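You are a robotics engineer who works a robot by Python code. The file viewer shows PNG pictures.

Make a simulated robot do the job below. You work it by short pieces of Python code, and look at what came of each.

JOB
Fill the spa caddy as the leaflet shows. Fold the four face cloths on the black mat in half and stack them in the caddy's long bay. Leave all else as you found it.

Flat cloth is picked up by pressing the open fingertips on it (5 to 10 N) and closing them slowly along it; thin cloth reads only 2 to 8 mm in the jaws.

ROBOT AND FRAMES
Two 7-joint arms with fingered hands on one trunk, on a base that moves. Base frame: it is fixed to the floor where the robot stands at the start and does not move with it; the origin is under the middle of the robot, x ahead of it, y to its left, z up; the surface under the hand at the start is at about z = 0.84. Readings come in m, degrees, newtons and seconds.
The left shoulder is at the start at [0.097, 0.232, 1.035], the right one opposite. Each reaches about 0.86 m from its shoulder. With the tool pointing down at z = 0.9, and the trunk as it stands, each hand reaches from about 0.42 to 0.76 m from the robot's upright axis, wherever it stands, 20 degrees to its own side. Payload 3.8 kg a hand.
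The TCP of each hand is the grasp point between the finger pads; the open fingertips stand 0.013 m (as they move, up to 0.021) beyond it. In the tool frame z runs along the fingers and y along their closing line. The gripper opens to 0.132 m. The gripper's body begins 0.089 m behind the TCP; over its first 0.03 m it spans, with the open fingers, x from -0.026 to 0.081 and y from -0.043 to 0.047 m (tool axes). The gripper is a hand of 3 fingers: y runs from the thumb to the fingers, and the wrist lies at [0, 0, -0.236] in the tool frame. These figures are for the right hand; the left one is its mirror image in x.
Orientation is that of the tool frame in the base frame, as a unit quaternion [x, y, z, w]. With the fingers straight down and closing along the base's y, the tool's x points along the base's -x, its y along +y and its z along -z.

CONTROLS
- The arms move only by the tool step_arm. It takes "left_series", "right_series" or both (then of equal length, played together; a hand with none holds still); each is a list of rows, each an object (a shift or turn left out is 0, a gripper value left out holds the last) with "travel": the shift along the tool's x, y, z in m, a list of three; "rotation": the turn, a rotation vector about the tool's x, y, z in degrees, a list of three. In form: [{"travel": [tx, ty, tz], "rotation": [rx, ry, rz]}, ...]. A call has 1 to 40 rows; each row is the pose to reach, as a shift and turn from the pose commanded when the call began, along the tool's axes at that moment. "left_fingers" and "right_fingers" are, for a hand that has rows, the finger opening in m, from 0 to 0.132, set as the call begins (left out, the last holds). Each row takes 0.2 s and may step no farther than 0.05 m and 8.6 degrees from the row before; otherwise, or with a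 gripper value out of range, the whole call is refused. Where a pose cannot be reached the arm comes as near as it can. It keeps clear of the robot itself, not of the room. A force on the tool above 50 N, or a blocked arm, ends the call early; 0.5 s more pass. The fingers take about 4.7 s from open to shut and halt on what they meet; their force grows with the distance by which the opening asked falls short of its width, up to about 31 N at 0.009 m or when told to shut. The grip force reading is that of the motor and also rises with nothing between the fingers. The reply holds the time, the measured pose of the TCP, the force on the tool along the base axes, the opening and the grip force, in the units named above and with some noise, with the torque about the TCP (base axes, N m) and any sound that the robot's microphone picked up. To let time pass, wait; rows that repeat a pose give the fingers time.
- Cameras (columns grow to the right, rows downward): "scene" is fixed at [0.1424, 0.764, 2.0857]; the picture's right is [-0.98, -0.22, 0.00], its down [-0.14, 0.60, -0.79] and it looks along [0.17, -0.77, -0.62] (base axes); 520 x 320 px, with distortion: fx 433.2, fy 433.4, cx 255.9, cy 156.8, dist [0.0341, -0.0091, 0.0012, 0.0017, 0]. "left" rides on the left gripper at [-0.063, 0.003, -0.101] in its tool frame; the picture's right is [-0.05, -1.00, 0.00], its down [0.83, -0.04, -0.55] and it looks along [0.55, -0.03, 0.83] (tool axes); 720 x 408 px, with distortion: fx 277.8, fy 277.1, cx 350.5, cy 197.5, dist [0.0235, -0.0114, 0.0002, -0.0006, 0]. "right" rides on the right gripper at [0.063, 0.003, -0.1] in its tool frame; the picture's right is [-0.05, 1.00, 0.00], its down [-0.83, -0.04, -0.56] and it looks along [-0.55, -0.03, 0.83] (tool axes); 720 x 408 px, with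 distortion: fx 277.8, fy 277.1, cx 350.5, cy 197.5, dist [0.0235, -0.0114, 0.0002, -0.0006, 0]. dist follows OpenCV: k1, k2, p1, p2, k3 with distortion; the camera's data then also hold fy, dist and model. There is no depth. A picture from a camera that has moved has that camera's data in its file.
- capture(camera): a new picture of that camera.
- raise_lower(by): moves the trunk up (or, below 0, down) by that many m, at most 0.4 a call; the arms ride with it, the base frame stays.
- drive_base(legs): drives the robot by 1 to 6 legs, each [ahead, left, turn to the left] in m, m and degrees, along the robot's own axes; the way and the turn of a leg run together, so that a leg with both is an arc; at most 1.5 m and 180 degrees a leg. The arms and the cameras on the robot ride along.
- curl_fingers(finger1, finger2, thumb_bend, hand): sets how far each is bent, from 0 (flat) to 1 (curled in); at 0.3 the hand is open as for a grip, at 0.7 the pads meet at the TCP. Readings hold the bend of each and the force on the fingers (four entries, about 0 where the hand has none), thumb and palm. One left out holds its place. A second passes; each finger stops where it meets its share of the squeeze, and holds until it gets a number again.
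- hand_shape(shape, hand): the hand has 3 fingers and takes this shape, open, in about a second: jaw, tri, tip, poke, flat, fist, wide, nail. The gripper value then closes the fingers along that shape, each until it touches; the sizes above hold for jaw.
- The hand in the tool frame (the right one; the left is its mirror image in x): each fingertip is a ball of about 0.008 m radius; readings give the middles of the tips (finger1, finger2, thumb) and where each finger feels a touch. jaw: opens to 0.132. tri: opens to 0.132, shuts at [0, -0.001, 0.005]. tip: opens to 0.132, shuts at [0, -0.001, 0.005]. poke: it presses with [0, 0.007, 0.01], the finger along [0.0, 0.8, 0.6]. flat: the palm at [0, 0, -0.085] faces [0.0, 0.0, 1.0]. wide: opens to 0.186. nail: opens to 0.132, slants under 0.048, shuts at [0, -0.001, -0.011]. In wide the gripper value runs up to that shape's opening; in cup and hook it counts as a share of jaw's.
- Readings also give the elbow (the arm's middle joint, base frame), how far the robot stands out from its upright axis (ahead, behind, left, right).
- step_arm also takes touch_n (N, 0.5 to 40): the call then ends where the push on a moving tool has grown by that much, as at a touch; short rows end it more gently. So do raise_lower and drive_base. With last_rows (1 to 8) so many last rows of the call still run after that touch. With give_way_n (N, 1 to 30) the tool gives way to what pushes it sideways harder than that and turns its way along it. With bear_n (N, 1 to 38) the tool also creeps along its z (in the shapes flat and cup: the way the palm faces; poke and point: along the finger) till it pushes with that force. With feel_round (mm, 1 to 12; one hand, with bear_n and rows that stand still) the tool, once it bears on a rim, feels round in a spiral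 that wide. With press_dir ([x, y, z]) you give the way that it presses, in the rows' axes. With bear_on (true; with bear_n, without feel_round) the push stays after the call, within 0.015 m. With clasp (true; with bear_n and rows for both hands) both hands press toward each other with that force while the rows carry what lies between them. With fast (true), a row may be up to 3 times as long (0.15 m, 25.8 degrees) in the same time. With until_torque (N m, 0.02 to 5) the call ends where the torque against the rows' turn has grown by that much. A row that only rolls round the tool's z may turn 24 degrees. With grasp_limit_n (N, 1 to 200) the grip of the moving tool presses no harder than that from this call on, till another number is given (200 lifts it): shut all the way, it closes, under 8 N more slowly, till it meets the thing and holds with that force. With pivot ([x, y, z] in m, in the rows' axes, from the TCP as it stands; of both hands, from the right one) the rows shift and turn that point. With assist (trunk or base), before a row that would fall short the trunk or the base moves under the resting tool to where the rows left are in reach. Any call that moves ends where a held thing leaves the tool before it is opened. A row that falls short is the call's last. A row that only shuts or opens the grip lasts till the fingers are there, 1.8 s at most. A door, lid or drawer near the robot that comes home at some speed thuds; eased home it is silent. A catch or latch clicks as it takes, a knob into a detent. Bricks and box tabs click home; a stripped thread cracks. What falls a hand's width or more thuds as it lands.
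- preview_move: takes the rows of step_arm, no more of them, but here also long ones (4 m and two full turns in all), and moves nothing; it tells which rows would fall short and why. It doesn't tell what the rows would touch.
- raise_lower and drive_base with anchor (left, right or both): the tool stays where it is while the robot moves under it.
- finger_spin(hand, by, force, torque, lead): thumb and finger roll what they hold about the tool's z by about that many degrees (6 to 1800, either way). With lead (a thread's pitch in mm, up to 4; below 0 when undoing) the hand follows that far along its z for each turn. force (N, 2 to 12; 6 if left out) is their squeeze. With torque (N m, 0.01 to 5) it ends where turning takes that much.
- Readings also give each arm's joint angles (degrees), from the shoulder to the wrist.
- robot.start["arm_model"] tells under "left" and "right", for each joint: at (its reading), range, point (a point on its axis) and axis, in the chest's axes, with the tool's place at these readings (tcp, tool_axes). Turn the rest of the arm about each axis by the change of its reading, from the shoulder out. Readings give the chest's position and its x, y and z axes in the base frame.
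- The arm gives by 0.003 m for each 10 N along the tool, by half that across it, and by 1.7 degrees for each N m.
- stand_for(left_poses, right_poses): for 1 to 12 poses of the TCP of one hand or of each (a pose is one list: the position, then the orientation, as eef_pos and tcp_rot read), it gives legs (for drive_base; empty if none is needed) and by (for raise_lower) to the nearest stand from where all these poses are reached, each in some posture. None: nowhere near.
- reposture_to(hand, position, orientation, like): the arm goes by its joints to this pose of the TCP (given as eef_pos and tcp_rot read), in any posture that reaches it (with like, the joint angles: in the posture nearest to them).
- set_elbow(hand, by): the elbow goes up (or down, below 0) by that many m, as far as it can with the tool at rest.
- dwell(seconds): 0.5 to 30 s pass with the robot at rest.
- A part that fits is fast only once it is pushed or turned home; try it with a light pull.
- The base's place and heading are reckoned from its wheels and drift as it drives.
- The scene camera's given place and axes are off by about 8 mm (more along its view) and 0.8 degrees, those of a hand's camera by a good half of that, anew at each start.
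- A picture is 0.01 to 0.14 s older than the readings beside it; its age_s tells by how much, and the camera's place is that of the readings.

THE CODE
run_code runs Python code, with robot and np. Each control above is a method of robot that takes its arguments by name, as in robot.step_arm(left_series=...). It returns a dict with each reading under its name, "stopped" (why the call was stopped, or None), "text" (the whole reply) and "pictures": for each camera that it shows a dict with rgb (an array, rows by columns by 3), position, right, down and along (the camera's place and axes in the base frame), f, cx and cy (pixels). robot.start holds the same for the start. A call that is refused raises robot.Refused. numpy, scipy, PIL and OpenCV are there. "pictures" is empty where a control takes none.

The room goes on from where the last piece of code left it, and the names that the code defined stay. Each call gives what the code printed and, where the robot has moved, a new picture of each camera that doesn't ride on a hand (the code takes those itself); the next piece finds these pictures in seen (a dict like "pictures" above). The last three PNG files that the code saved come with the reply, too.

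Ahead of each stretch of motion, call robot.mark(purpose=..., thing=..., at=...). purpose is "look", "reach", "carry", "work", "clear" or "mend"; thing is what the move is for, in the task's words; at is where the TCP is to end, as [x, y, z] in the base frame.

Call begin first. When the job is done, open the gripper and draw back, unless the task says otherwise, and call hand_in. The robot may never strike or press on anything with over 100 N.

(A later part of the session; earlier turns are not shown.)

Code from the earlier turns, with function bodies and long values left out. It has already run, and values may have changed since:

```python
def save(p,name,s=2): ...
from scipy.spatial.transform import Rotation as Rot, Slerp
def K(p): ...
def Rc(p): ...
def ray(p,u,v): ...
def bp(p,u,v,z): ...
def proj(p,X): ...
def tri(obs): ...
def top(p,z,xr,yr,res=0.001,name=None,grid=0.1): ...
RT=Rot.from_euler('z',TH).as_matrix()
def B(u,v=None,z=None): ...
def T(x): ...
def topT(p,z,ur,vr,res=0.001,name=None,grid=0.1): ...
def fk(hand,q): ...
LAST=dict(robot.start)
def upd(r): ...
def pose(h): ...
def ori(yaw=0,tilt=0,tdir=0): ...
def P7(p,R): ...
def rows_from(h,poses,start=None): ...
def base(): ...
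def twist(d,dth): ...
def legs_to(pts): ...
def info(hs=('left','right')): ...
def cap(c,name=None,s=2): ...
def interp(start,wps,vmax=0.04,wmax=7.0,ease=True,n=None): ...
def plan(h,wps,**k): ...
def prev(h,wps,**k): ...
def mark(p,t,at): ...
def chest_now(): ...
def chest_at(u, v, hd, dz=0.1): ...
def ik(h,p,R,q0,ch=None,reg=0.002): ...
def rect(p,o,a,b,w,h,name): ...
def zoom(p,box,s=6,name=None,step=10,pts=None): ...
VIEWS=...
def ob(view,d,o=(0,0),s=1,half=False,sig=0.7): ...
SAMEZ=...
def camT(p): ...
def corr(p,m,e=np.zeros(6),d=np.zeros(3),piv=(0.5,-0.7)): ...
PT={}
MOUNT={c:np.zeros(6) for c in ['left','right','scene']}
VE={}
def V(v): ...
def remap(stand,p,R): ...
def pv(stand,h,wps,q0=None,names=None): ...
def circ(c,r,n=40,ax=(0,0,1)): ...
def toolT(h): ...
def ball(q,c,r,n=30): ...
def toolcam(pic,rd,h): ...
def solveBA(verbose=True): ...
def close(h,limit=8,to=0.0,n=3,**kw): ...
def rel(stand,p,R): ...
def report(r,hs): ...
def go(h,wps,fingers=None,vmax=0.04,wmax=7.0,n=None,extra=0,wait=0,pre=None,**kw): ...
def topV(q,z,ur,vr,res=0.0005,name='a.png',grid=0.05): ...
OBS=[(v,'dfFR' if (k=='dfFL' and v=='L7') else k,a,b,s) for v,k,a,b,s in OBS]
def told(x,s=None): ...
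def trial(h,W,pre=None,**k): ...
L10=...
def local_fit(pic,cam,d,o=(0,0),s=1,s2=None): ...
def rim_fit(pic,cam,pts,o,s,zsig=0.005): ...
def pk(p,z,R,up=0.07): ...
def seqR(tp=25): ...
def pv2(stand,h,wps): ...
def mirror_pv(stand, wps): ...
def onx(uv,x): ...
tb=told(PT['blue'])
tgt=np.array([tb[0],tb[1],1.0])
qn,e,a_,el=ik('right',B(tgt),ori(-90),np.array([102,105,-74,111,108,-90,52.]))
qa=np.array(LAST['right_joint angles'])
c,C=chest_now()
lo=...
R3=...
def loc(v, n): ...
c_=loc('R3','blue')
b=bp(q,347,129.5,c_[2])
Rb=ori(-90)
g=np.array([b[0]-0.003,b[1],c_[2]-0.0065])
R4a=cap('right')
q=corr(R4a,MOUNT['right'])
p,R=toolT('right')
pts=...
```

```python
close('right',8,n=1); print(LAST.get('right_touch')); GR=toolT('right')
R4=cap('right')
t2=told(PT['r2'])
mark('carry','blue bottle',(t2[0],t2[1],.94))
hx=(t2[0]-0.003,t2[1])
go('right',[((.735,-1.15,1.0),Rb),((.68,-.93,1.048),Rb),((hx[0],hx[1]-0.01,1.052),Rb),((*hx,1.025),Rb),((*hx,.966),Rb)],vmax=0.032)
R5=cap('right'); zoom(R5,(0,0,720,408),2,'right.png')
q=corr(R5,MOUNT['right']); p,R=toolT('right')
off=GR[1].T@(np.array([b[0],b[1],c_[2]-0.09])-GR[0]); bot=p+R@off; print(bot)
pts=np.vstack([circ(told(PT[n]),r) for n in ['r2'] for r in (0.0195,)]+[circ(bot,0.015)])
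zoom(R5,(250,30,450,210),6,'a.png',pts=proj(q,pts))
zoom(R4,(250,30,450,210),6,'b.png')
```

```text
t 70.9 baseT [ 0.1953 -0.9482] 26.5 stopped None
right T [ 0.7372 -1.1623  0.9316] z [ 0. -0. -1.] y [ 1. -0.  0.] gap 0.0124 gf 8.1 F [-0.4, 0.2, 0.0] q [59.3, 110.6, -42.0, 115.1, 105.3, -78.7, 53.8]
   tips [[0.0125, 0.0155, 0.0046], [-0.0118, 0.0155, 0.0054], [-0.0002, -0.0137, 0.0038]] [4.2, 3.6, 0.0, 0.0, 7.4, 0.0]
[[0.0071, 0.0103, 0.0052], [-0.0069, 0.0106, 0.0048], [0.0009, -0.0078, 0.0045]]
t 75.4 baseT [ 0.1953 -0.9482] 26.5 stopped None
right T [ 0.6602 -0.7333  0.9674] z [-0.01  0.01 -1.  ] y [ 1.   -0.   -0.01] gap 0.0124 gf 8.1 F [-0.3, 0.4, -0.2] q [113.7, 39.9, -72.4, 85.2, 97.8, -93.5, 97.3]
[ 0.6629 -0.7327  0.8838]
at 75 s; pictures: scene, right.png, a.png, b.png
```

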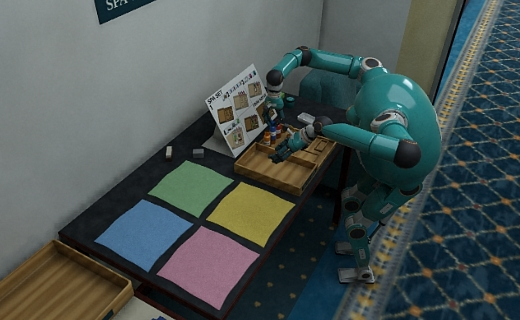

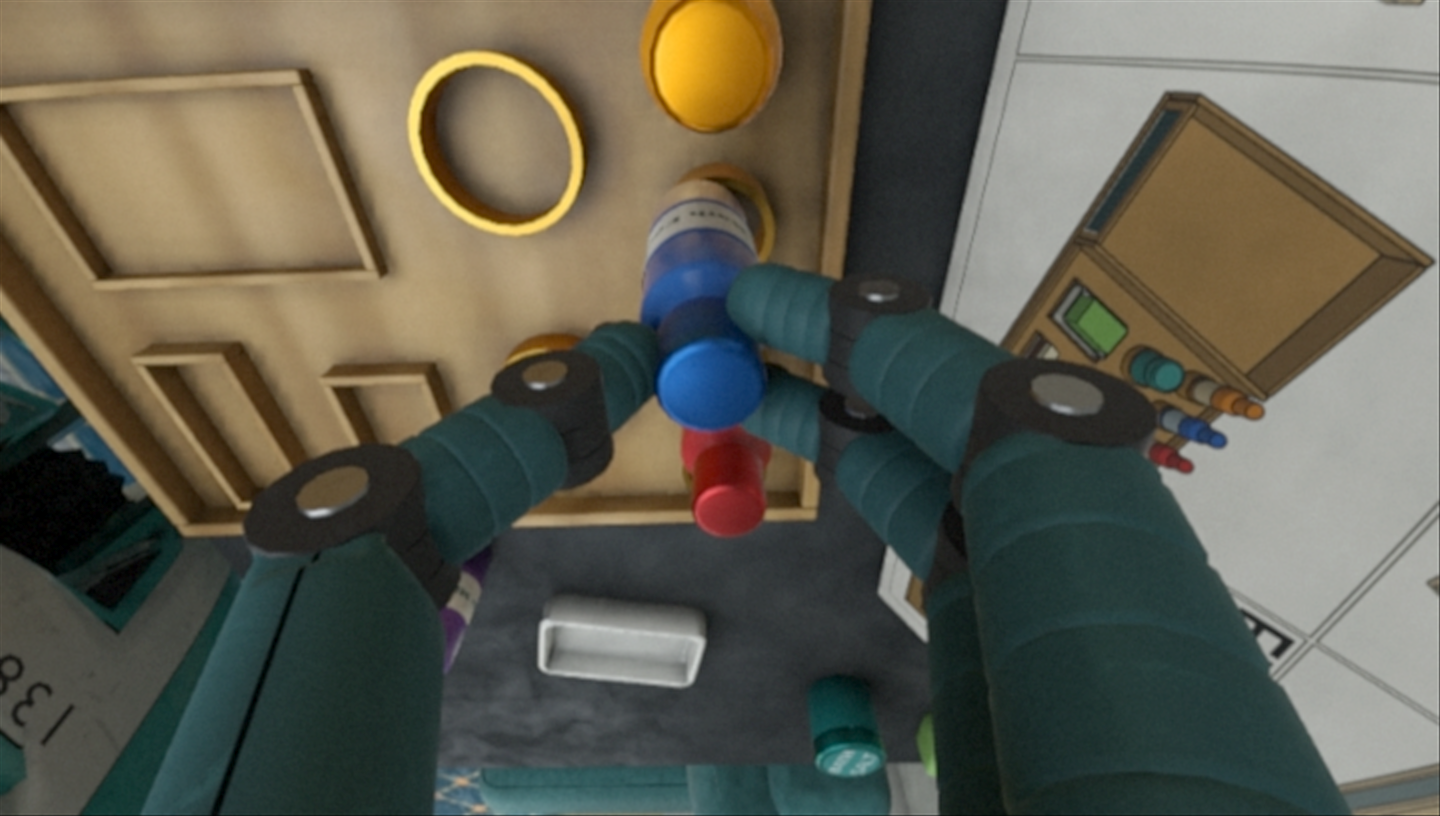

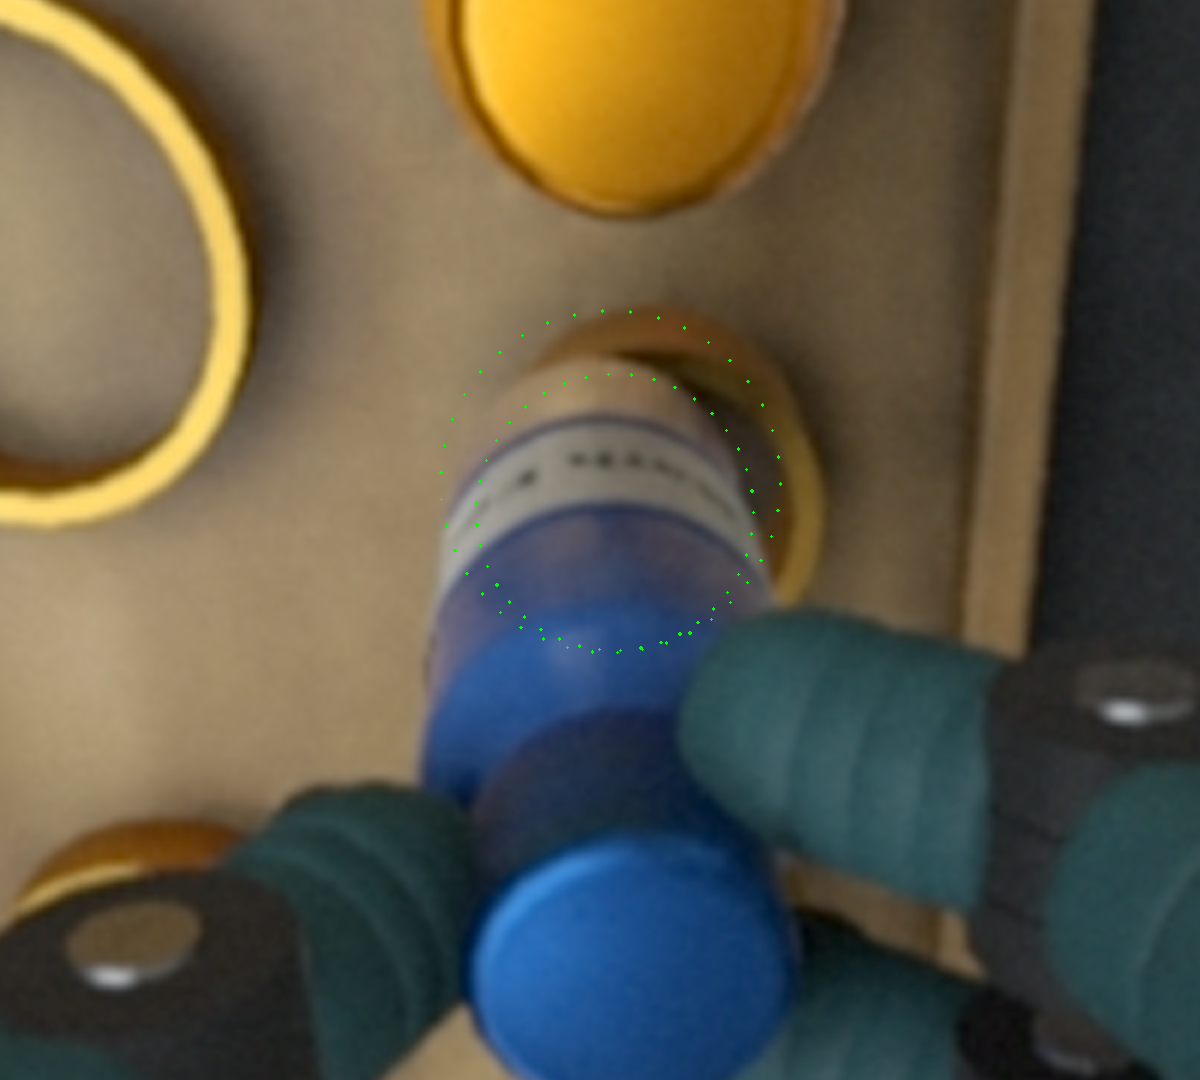

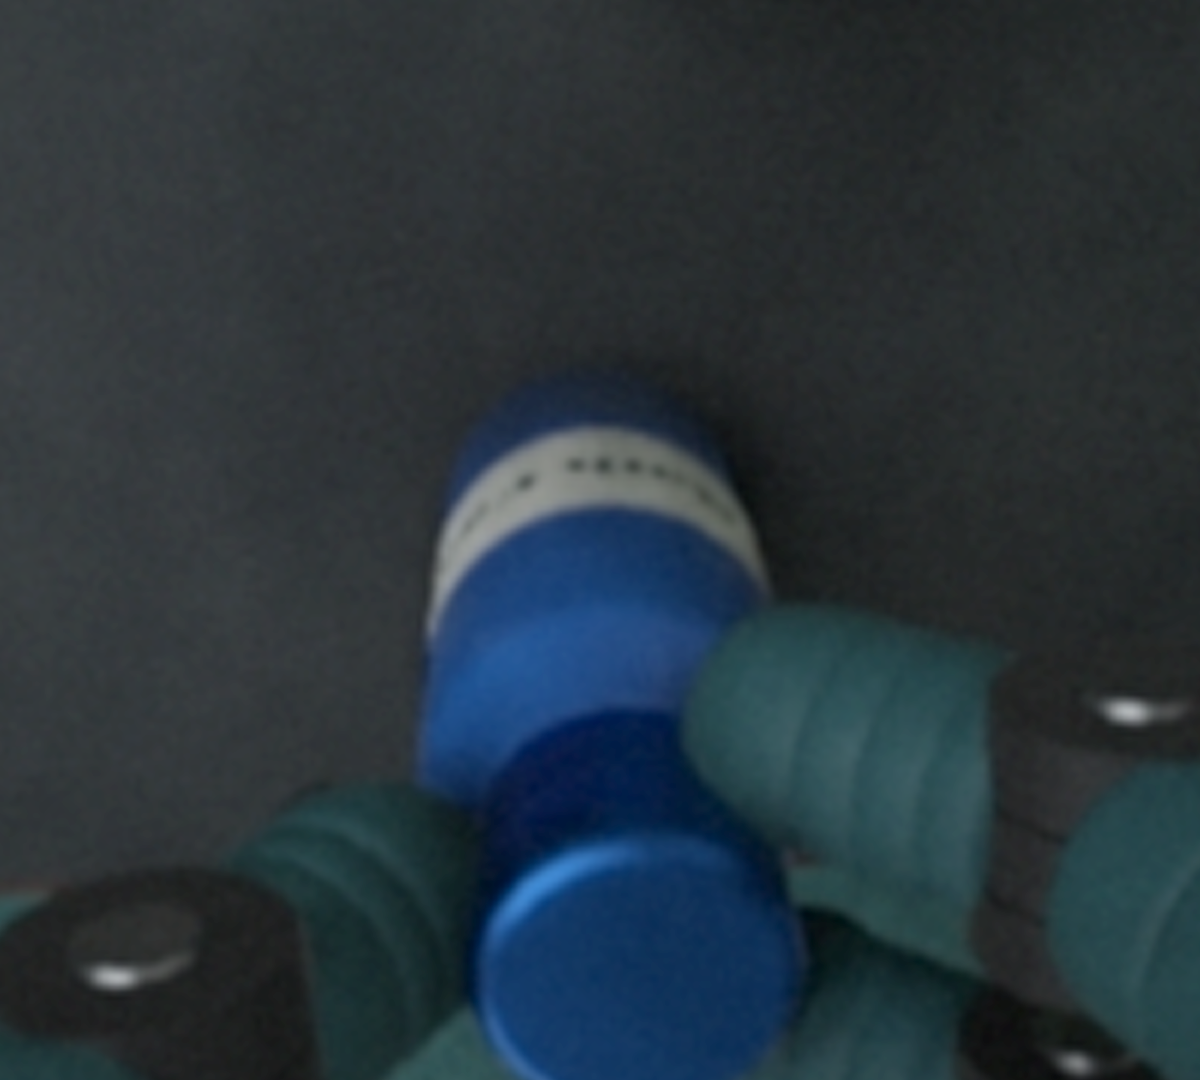

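```python
VIEWS['R5']=(R5,'right',3)
ob('R5',dict(j1=(496,143),dfFL=(300,71),dfFR=(379,277),dfNR=(93,290),bNL=(132,357),bFL=(228,354),pNL=(322,378),pFL=(428,375),cRR=(815,519),teal=(850,760),lBR=(878,592),cFR=(183,537),r2=((250+655/6)*2,(30+520/6)*2)),s=2,sig=0.8)
ob('L1',dict(cFR=(856,313)),s=2,half=True)
SAMEZ.append(['cRR','cFR'])
OBS=[o for o in OBS if not (o[0]=='L12' and o[1] in('j2','dfFR','pNL','j1')) and not (o[0]=='L7' and o[1]=='dfFR')]
solveBA()
q=corr(R5,MOUNT['right']); r2=loc('R5','r2'); print(r2,bp(q,250+655/6,30+520/6,r2[2]))
zb=p[2]-0.0835; bo=bp(q,250+602/6,30+496/6,zb); print(bo,p)
pts=np.vstack([circ(r2,0.019),circ(r2,0.016),circ(bo,0.015)])
zoom(R5,(300,60,410,160),10,'a.png',pts=proj(q,pts))
```

```text
cost 126.22271140544034
[('S', 'gNL', array([-1.3, -0.2])), ('S', 'tFR', array([-0.6, -1.2])), ('R1', 'j2', array([-2.2,  1.9])), ('R1', 'teal', array([-0. , -1.8])), ('R1', 'pNL', array([ 2. , -0.8])), ('L2', 'r2', array([-0. , -1.3])), ('L2', 'divR', array([-0.5,  1.5])), ('L3', 'divR', array([ 1.6, -0.5])), ('L5', 'j2', array([-0.6,  1.6])), ('L5', 'dNR', array([-0. , -1.5])), ('L5', 'bNL', array([-0.7, -1.6])), ('L5', 'bFL', array([1.6, 0. ])), ('R2', 'soapC', array([-2.1,  1.2])), ('R2', 'soapD', array([2.3, 1.3])), ('L12', 'bNL', array([-0.2,  1.5])), ('left', [[1.3, -0.7], [0.4, 0.9], [0.2, 0.9], [-0.8, -3.2], [-1.5, -0.4], [-0.3, 2.8]]), ('right', [[0.5, -2.5], [1.0, 1.6], [-0.8, 0.7]])]
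left [-6.4601  2.6958  0.959 ] [ 0.5557  0.1519 -0.1158]
right [0.0633 0.8602 6.5672] [-0.3228  0.4441 -0.3756]
scene [ 2.0222 -1.8337 -8.9697] [-0.3598  0.1218 -0.9352]
S [ 0.1 -0.1 -0.2] [-0.02  0.01 -0.04]
R0 [-0.3  0.8  2.4] [ 0.13 -0.06  0.06]
L0 [-0.4  1.2  1.3] [-0.05 -0.04  0.03]
R1 [0.7 2.3 3.1] [-0.06 -0.04  0.05]
L1 [-0.5  1.2 -0. ] [-0.03 -0.09  0.04]
L2 [ 2.3 -2.6 -4. ] [0.05 0.28 0.01]
L3 [-0.2 -0.4 -1.3] [-0.01 -0.46 -0.1 ]
L5 [-0.2  2.1  0.7] [ 0.11 -0.   -0.3 ]
L7 [ 0.  0. -0.] [ 0.03  0.04 -0.01]
R2 [-1.4  1.2 -0.8] [-0.02 -0.01  0.06]
L12 [ 0.  -1.   0.7] [0.01 0.21 0.23]
R3 [ 0.1 -1.3  2.2] [ 0.02 -0.04 -0.04]
R5 [-2.6 -2.5  2. ] [-0.14  0.15 -0.22]
{0: array([-0.0013, -0.0017,  0.0055]), 2: array([-0.0022, -0.0002, -0.0014]), 3: array([0.0044, 0.0033, 0.0026]), 1: array([0., 0., 0.])}
[ 0.6665 -0.7355  0.8743] [ 0.6674 -0.7361  0.8743]
[ 0.6616 -0.7302  0.8839] [ 0.6602 -0.7333  0.9674]
at 75 s; pictures: a.png
```

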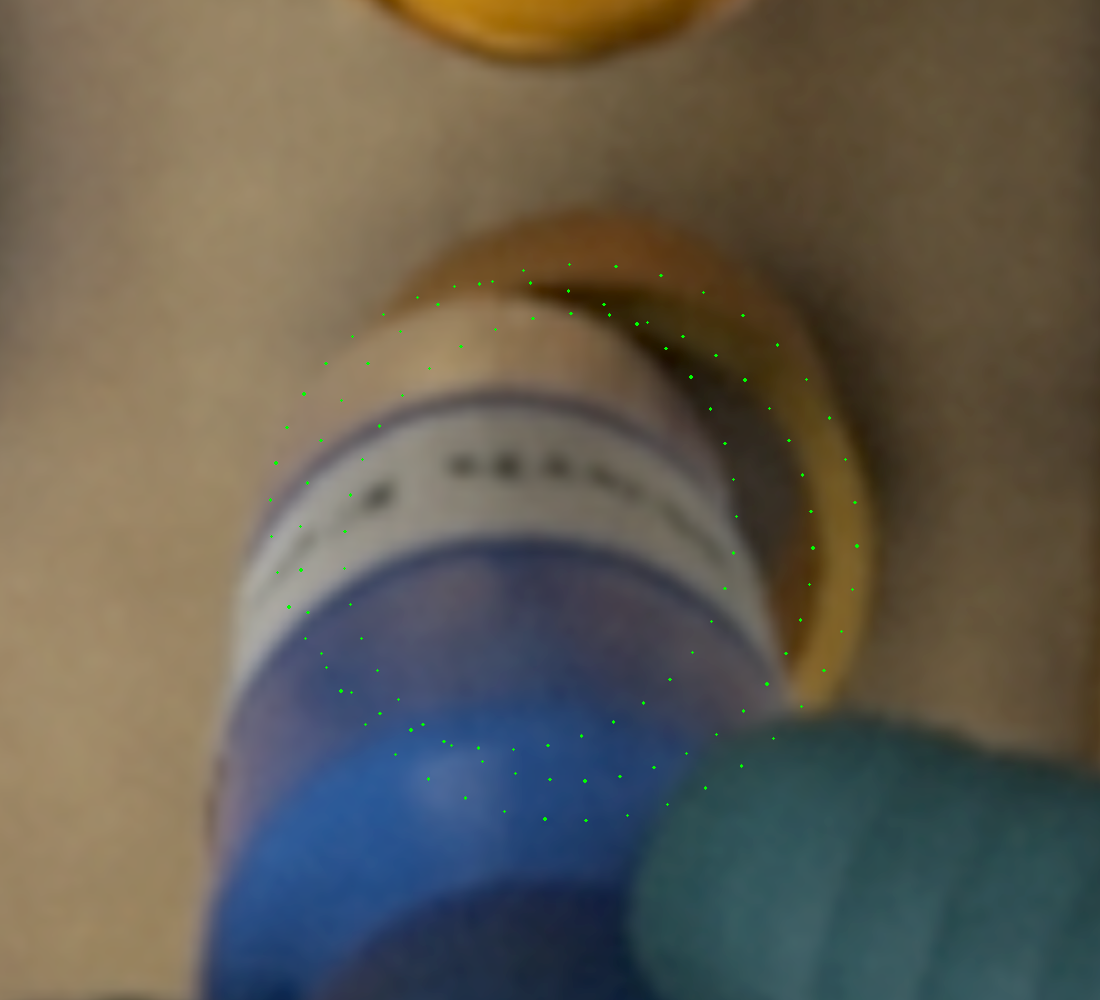

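```python
def shift_down(h,du,dv,z0,z1,touch=3,dyaw=0):
    p,R=toolT(h); Rn=RT@Rot.from_euler('z',dyaw,degrees=True).as_matrix()@R
    return go(h,[((p[0]+du,p[1]+dv,z0),Rn),((p[0]+du,p[1]+dv,z1),Rn)],vmax=0.0045,touch_n=touch)
shift_down('right',.0057,-.0053,.964,.934)
R6=cap('right'); zoom(R6,(250,30,450,210),6,'a.png')
```

```text
t 77.8 baseT [ 0.1953 -0.9482] 26.5 stopped stopped in row 10 (right hand): the force on the tool changed by as much as was asked; the commanded pose now lies on the row's line, as far along as the tool got
right T [ 0.6656 -0.7389  0.9426] z [-0. -0. -1.] y [ 1. -0. -0.] gap 0.0126 gf 7.9 F [-0.2, 0.4, 0.8] q [111.2, 40.2, -73.3, 86.1, 95.6, -92.0, 97.0]
at 78 s; pictures: scene, a.png
```

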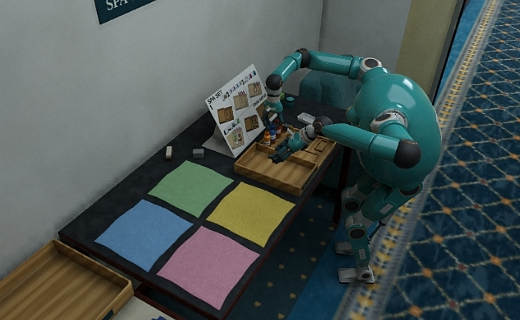

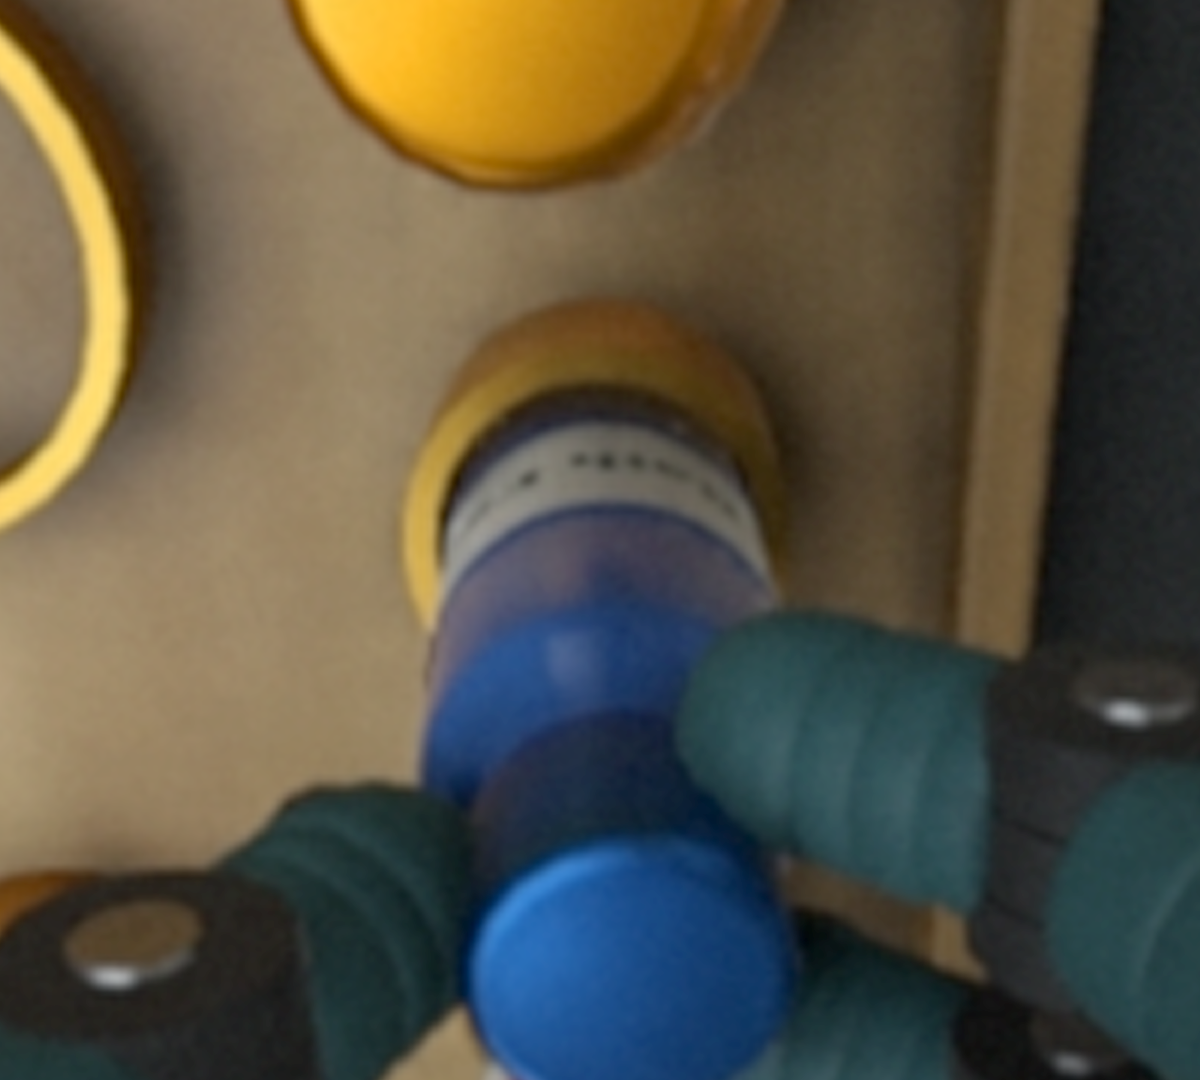

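```python
p,R=toolT('right'); tp=loc('R5','purple'); print(tp)
g=np.array([tp[0]-0.003,tp[1],0.932])
W=[((.64,-.79,.995),Rb),((g[0],g[1],.995),Rb),((g[0],g[1],.975),Rb)]
t=trial('right',W+[(g,Rb),((g[0]+.01,g[1],.98),Rb),((.665,-.848,.985),Rb),((.665,-.848,.94),Rb)],pre=[(p+[0,0,.045],Rb)]); print(t)
if 'short' not in t:
    mark('reach','purple bottle',g)
    go('right',W,pre=[(p+[0,0,.04],Rb)],fingers=0.04,wait=2,vmax=0.035)
    R7=cap('right'); zoom(R7,(0,0,720,408),2,'right.png')
    q=corr(R7,MOUNT['right'])
    pts=np.vstack([circ([tp[0],tp[1],z],r) for z,r in [(tp[2],0.0105),(tp[2]-0.03,0.015),(tp[2]-.09,0.015)]])
    zoom(R7,(280,50,420,200),7,'a.png',pts=proj(q,pts))
```

```text
[ 0.5183 -0.9239  0.9381]
every row is in reach
t 82.2 baseT [ 0.1953 -0.9482] 26.5 stopped None
right T [ 0.5156 -0.9251  0.9745] z [ 0.  0. -1.] y [1.   0.01 0.  ] gap 0.0389 gf 0.0 F [0.0, -0.2, 0.3] q [109.9, 65.7, -63.5, 141.0, 107.7, -90.5, 127.4]
at 82 s; pictures: scene, right.png, a.png
```

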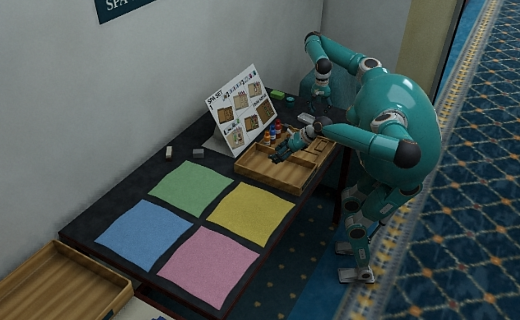

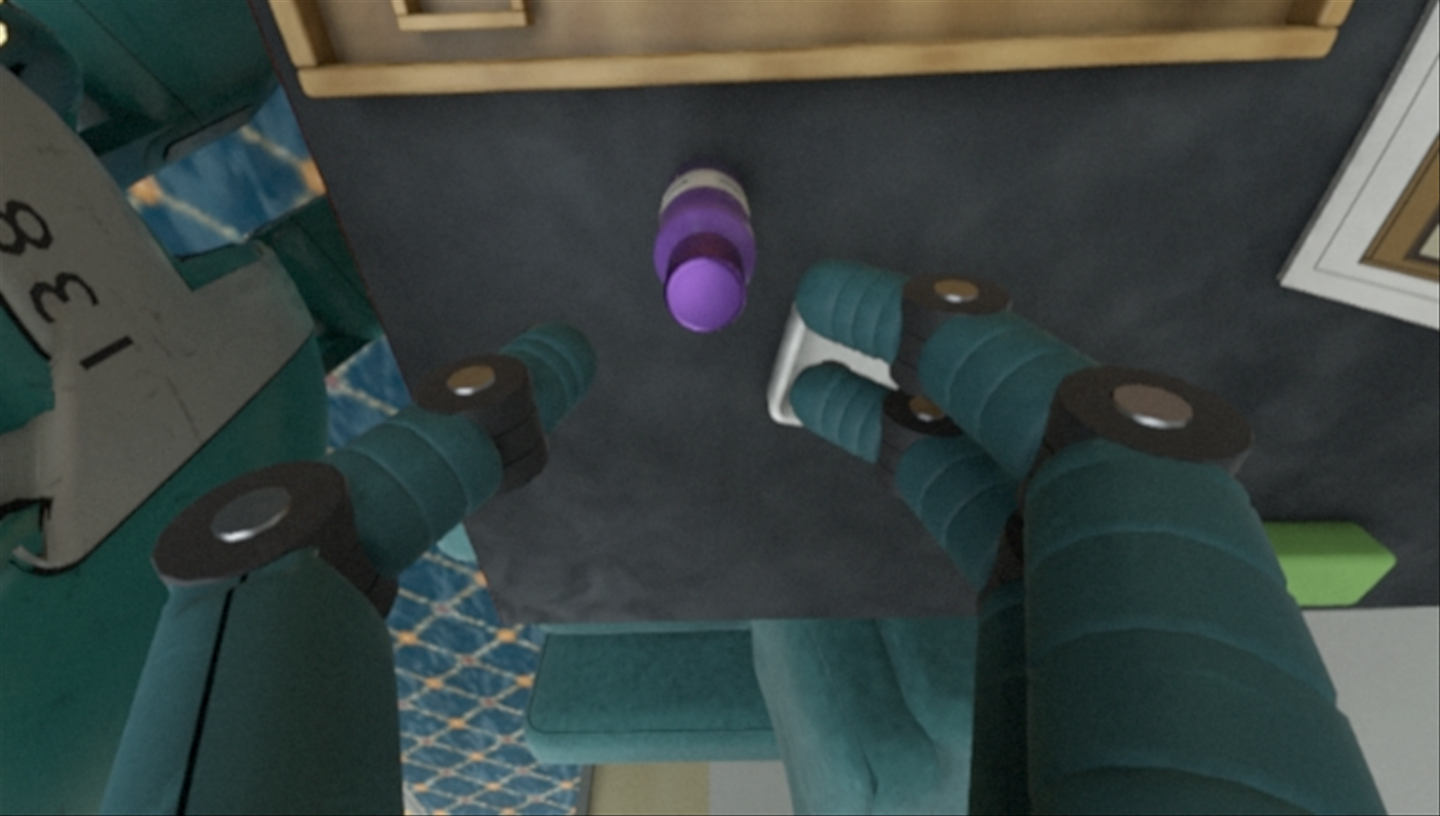

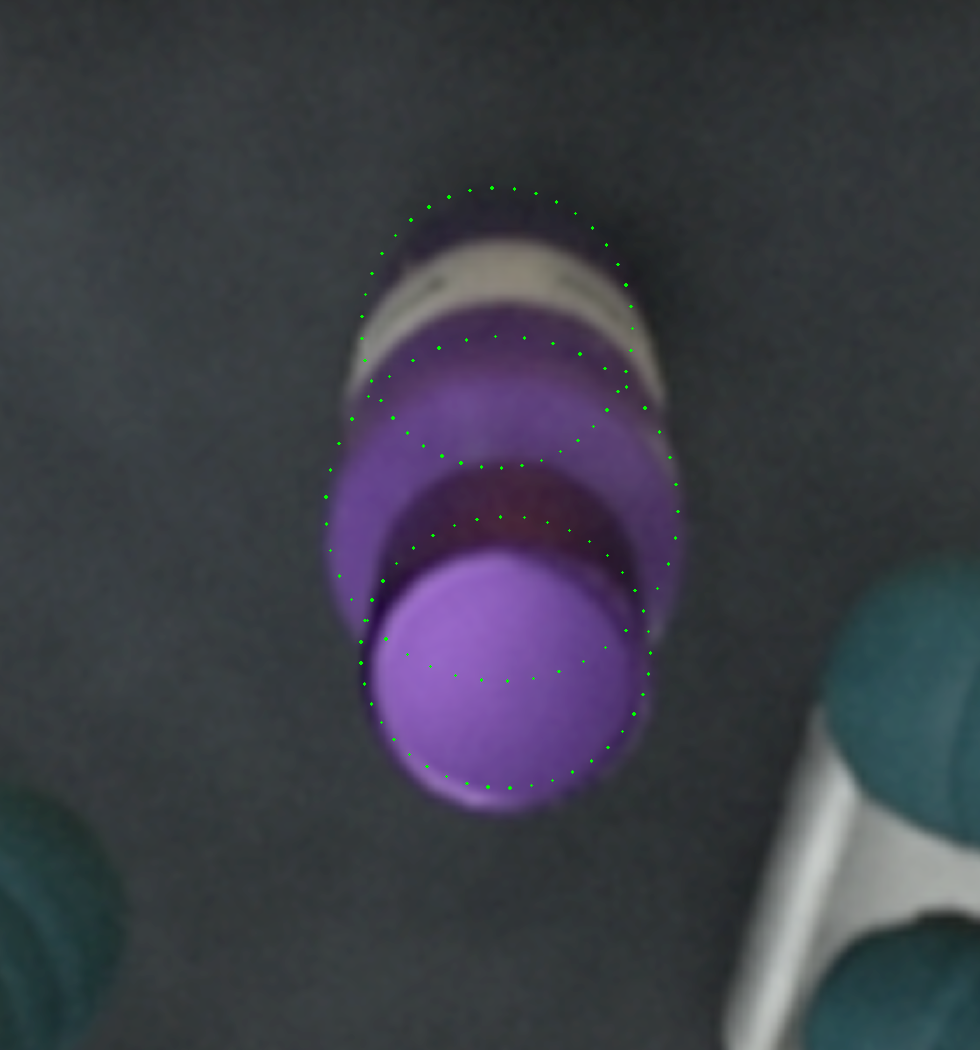

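```python
b=bp(q,280+508/7,50+678/7,tp[2]); print(b)
g=np.array([b[0]-0.003,b[1]+0.001,0.9315])
go('right',[(g,Rb)],fingers=0.032,vmax=0.016)
close('right',8,n=1); print(LAST.get('right_touch')); GR=toolT('right'); R8=cap('right')
t4=loc('R5','r4')+[0.0009,-0.001,0]; print(t4)
mark('carry','purple bottle',(t4[0],t4[1],.942))
hx=(t4[0]-0.002,t4[1]-0.001)
go('right',[((g[0]+.005,g[1],.975),Rb),((hx[0]-.01,hx[1]-0.012,.985),Rb),((*hx,.975),Rb),((*hx,.964),Rb)],vmax=0.028)
R9=cap('right'); zoom(R9,(0,0,720,408),2,'right.png')
q=corr(R9,MOUNT['right']); p,R=toolT('right')
off=GR[1].T@(np.array([b[0],b[1],0.848])-GR[0]); bot=p+R@off; print(bot)
pts=np.vstack([circ(t4,0.019),circ(bot,0.015)])
zoom(R9,(300,60,410,160),10,'a.png',pts=proj(q,pts))
```

```text
[ 0.5185 -0.9255  0.9381]
t 83.6 baseT [ 0.1953 -0.9482] 26.5 stopped None
right T [ 0.5156 -0.9239  0.931 ] z [-0.  0. -1.] y [ 1. -0. -0.] gap 0.0332 gf 0.1 F [-0.7, 0.2, 0.2] q [105.9, 64.3, -68.8, 142.6, 99.2, -87.3, 129.0]
t 85.7 baseT [ 0.1953 -0.9482] 26.5 stopped None
right T [ 0.5157 -0.9241  0.9311] z [-0.  0. -1.] y [ 1. -0. -0.] gap 0.0147 gf 5.9 F [-0.7, 0.2, 0.1] q [105.9, 64.3, -68.8, 142.6, 99.3, -87.4, 129.0]
   tips [[0.012, 0.0093, 0.0051], [-0.0118, 0.0167, 0.005], [0.0001, -0.0156, 0.003]] [1.0, 1.9, 0.0, 0.0, 2.4, 0.0]
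[[0.0055, 0.0068, 0.0048], [-0.0094, 0.0107, 0.005], [-0.0008, -0.009, 0.0036]]
[ 0.668  -0.8441  0.8745]
t 88.2 baseT [ 0.1953 -0.9482] 26.5 stopped None
right T [ 0.6662 -0.8449  0.9634] z [-0.  0. -1.] y [ 1. -0. -0.] gap 0.012 gf 7.9 F [-0.8, 0.0, -0.1] q [107.6, 58.8, -69.2, 106.4, 98.9, -93.4, 98.9]
[ 0.669  -0.8462  0.8803]
at 88 s; pictures: scene, right.png, a.png
```

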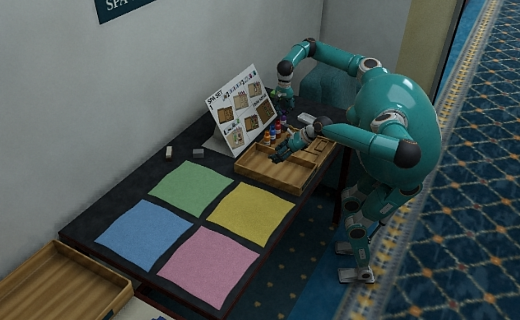

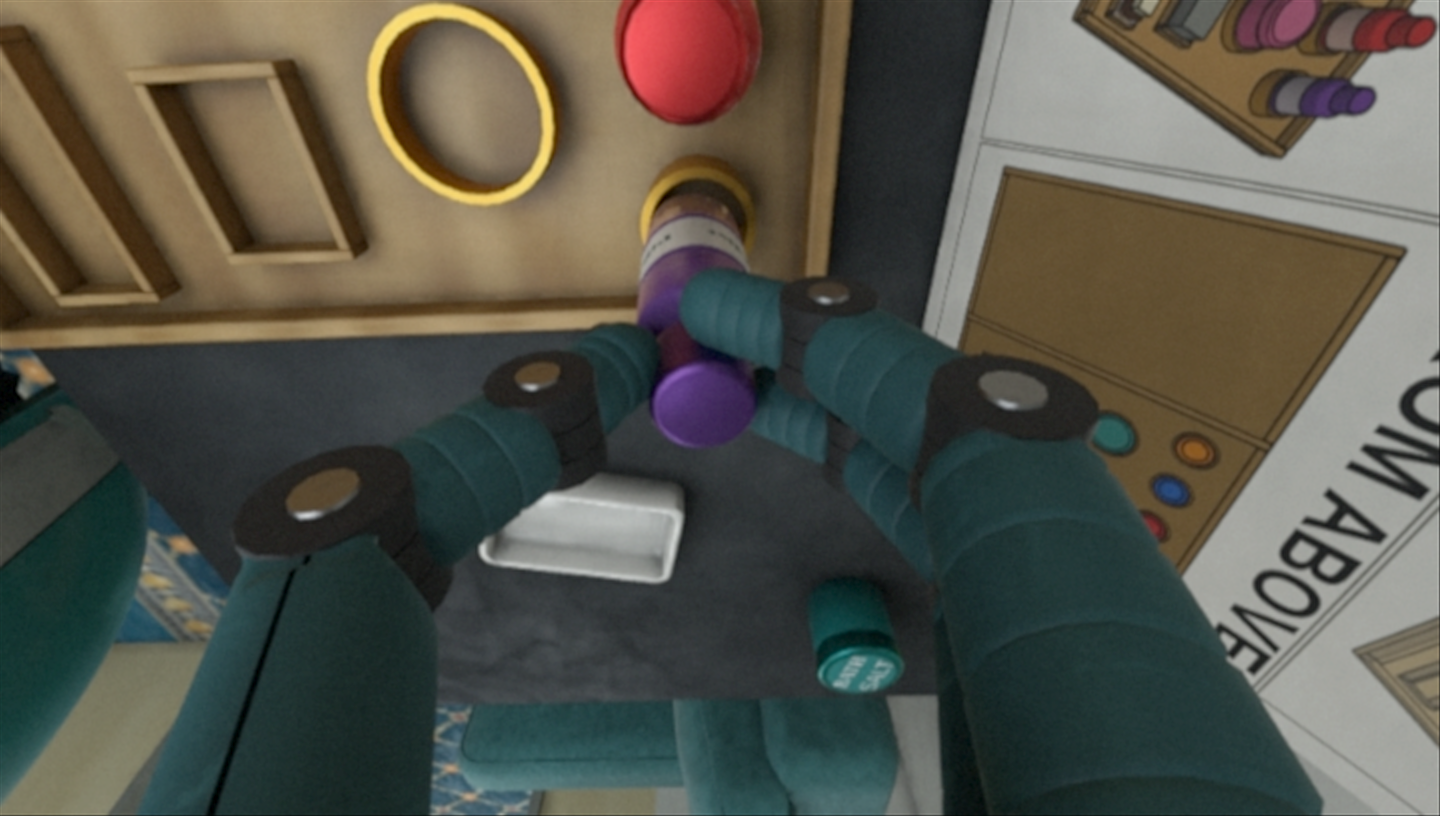

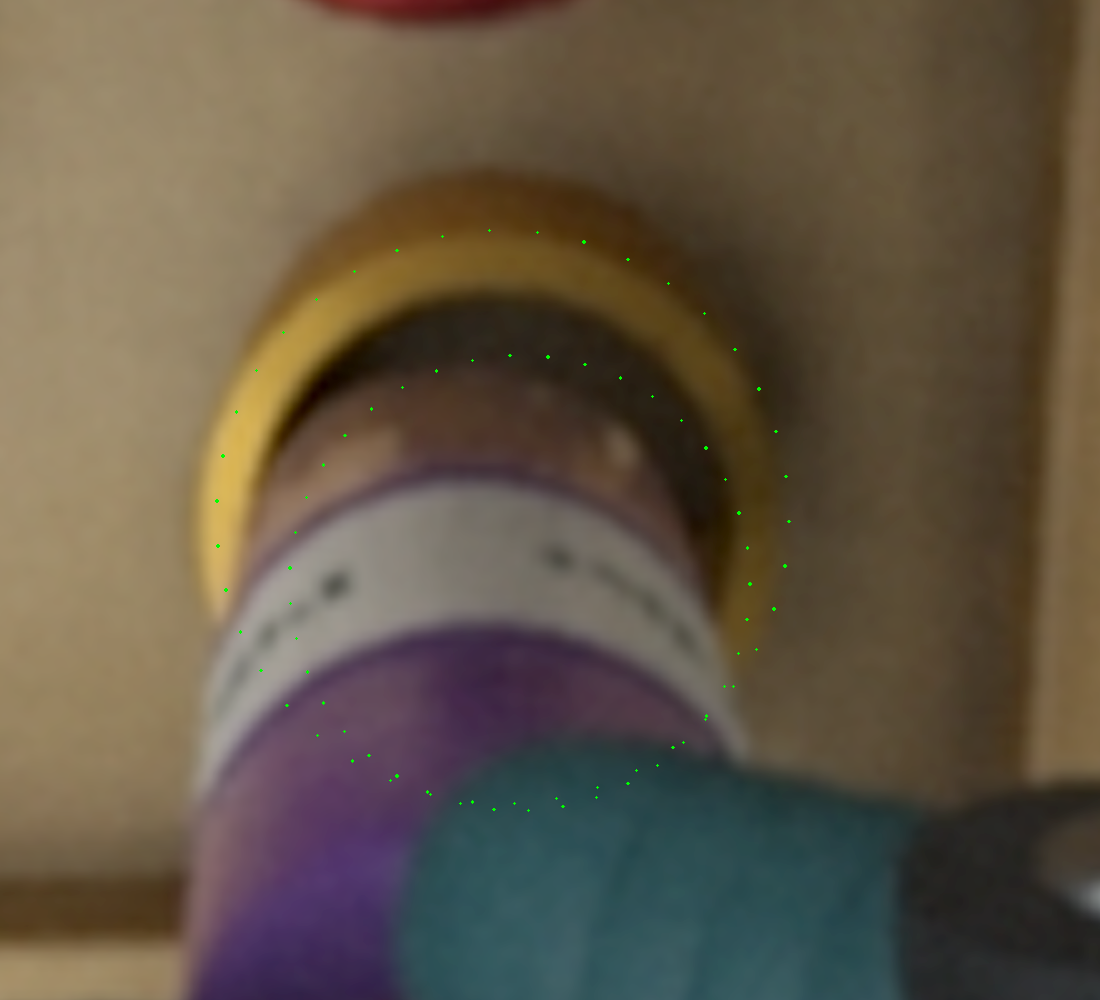

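```python
d=bp(q,348.7,112,0.8745)-bp(q,347,119,0.8803); print(d)
shift_down('right',d[0],d[1],.961,.934)
R10=cap('right'); zoom(R10,(250,30,450,210),5,'a.png')
VIEWS['R9']=(R9,'right',3)
ob('R9',dict(r4=(697.4,224),j2=(462,104),pNL=(127,71),pFL=(278,62),pFR=(354,260),pNR=(230,263),brNR=(60,305),bFR=(160,301),teal=(862,669),dA=(672,581),dB=(677,508),dD=(478,557)),s=2,sig=0.8)
zoom(R5,(250,280,380,360),10,'b.png'); zoom(L10,(560,80,720,260),6,'c.png')
```

```text
[ 0.0012  0.0027 -0.0058]
t 90.3 baseT [ 0.1954 -0.9482] 26.5 stopped stopped in row 8 (right hand): the force on the tool changed by as much as was asked; the commanded pose now lies on the row's line, as far along as the tool got
right T [ 0.6677 -0.8416  0.9434] z [-0.  0. -1.] y [ 1. -0. -0.] gap 0.012 gf 8.2 F [-0.1, 0.3, -0.2] q [105.6, 57.9, -70.0, 106.4, 96.7, -91.8, 98.9]
at 90 s; pictures: scene, a.png, b.png, c.png
```

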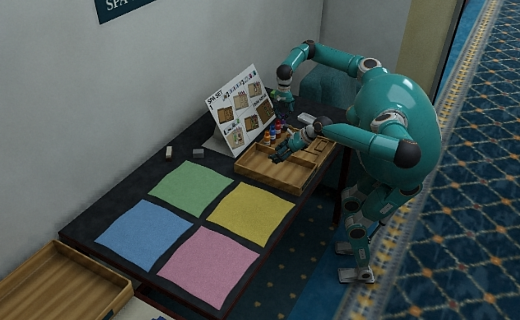

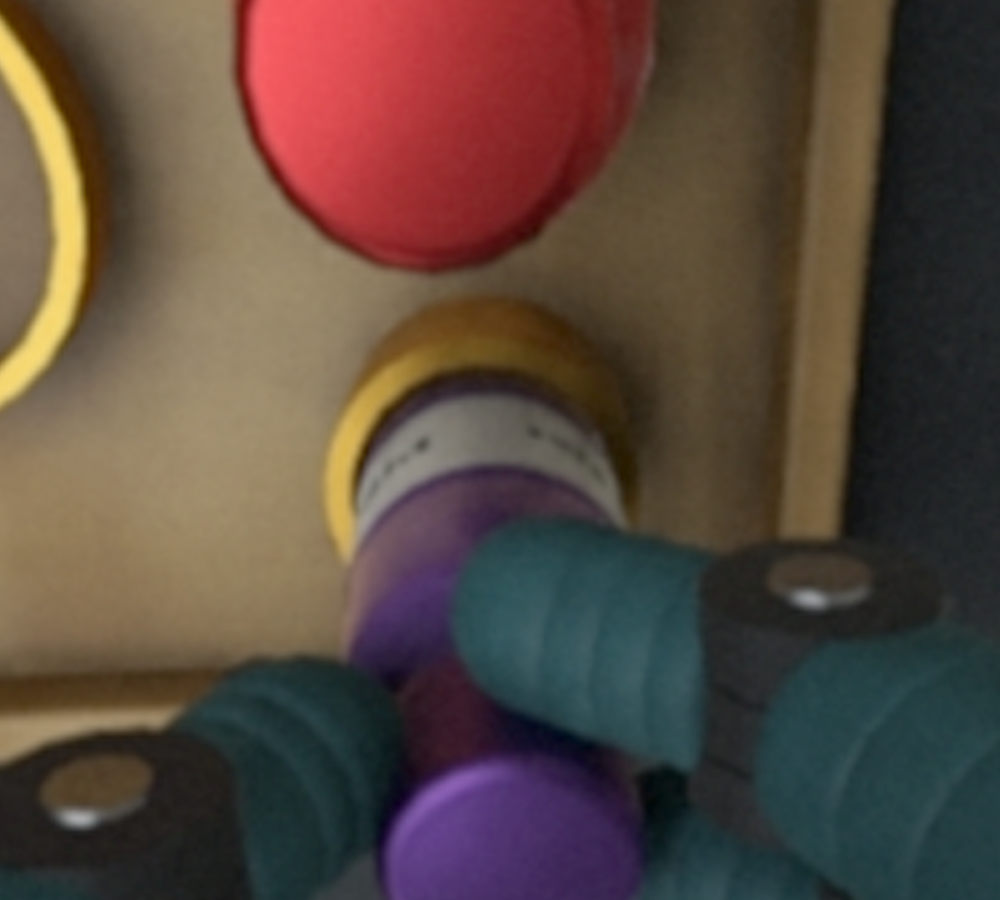

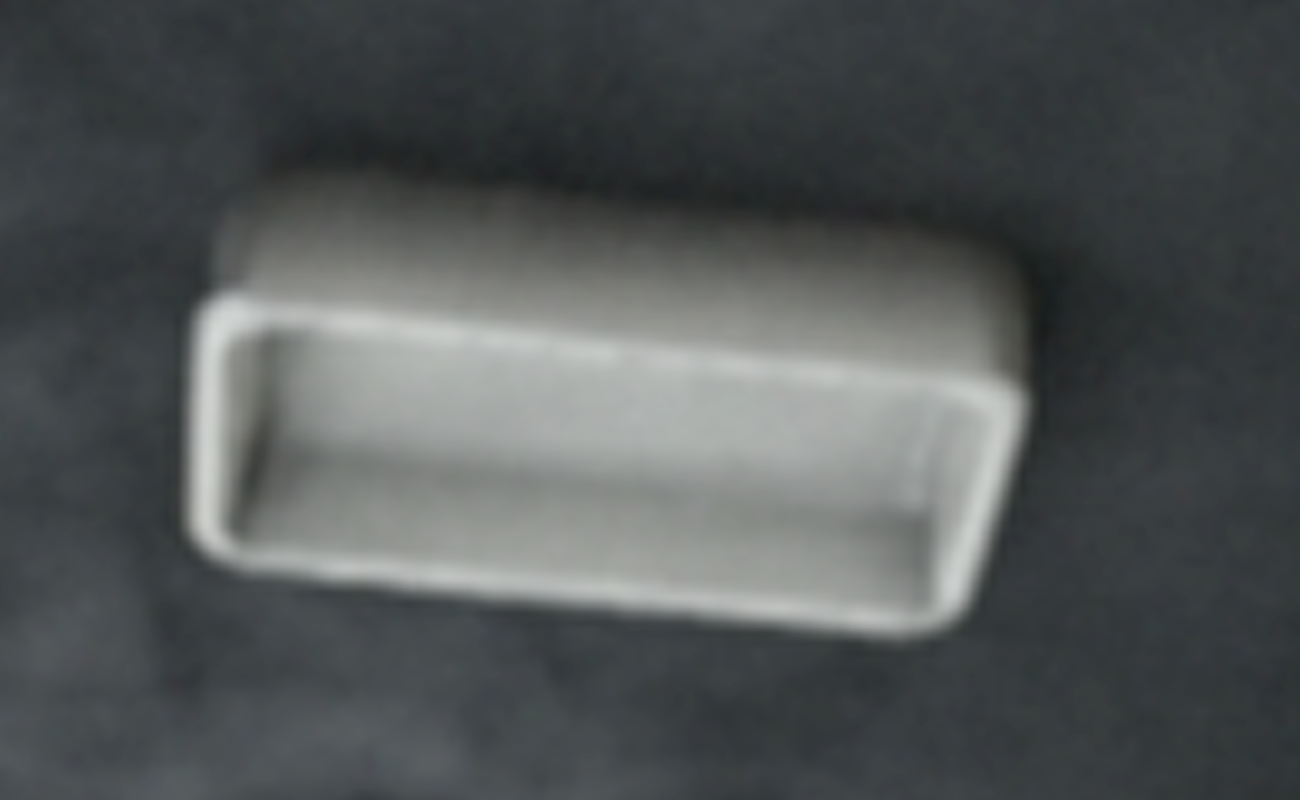

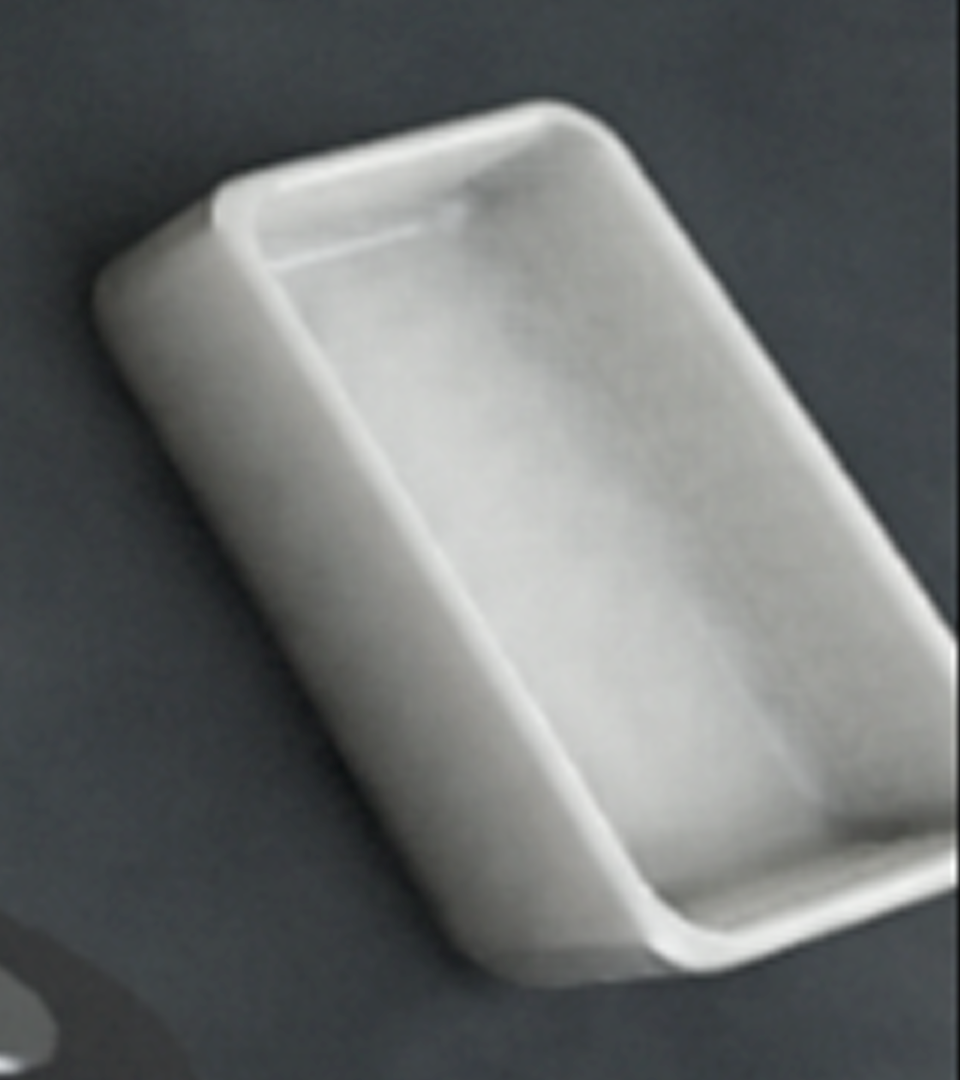

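```python
OBS=[o for o in OBS if o[1] not in('dA','dB','dD','dNR')]
ob('R5',dict(dC=(195,292),dB=(1035,383),dA=(960,640),dD=(183,567)),(250,280),10,sig=1)
VIEWS['L10']=(L10,'left',2)
ob('L10',dict(dB=(200,190),dA=(583,85),dC=(672,985)),(560,80),6,sig=1)
ob('L10',dict(j2=(871,631),cRR=(863,209),lBR=(959,73)),s=2,sig=0.8)
ob('R2',dict(dA=(1054,103),dB=(1124,172)),s=2,sig=1.2)
ob('L1',dict(dD=(1168,64)),s=2,half=True,sig=1.5); ob('R1',dict(dD=(432,324),dA=(330,540)),(360,0),3,sig=1.2)
SAMEZ.append(['dA','dB','dC','dD'])
solveBA(False)
for n in ['dA','dB','dC','dD','dfFL','dfFR','dfNL','dfNR','j1','j2','teal','pink','lBR','gNR']: print(n,PT[n],loc('R9',n))
for v,o,s,bt,tp_ in [('R5',(250,280),10,(600,192),(600,336)),('L10',(560,80),6,(270,630),(420,570))]:
    q=V(v); a_=bp(q,o[0]+bt[0]/s,o[1]+bt[1]/s,0.8445)
    dd=PT['dB']-PT['dC']; nrm=np.array([-dd[1],dd[0],0]); d=ray(q,o[0]+tp_[0]/s,o[1]+tp_[1]/s); t=(a_-q['position'])@nrm/(d@nrm); print(v,a_,q['position']+t*d)
print(np.linalg.norm(PT['dB']-PT['dC']),np.linalg.norm(PT['dB']-PT['dA']),np.degrees(np.arctan2(*(PT['dB']-PT['dC']+PT['dA']-PT['dD'])[1::-1])))
```

```text
dA [ 0.6483 -1.0414  0.8601] [ 0.6439 -1.0449  0.8625]
dB [ 0.6588 -0.9821  0.8608] [ 0.6547 -0.9856  0.8632]
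dC [ 0.5614 -0.9613  0.8601] [ 0.5574 -0.9645  0.8626]
dD [ 0.5471 -1.0208  0.86  ] [ 0.5428 -1.0239  0.8625]
dfFL [ 0.542  -0.6802  0.8622] [ 0.5391 -0.6833  0.865 ]
dfFR [ 0.5425 -0.7474  0.8623] [ 0.5394 -0.7504  0.8651]
dfNL [ 0.4328 -0.6815  0.8624] [ 0.4299 -0.6842  0.8652]
dfNR [ 0.433  -0.7486  0.8625] [ 0.4298 -0.7512  0.8652]
j1 [ 0.5988 -0.7019  0.8656] [ 0.5958 -0.7052  0.8683]
j2 [ 0.6004 -0.8034  0.8654] [ 0.597  -0.8067  0.868 ]
teal [ 0.7507 -1.0817  0.8883] [ 0.7462 -1.0857  0.8906]
pink [ 1.049  -1.1266  0.8884] [ 1.0443 -1.1317  0.8905]
lBR [ 0.7631 -0.9633  0.8464] [ 0.759  -0.9673  0.8489]
gNR [ 0.6792 -0.4076  0.8476] [ 0.6775 -0.4112  0.8506]
R5 [ 0.6054 -0.9665  0.8445] [ 0.6078 -0.9671  0.8639]
L10 [ 0.6096 -0.9677  0.8445] [ 0.61   -0.9678  0.8631]
0.09960968424481123 0.0602848512472171 -11.773445839036158
at 90 s; pictures: none, as the robot has not moved
```

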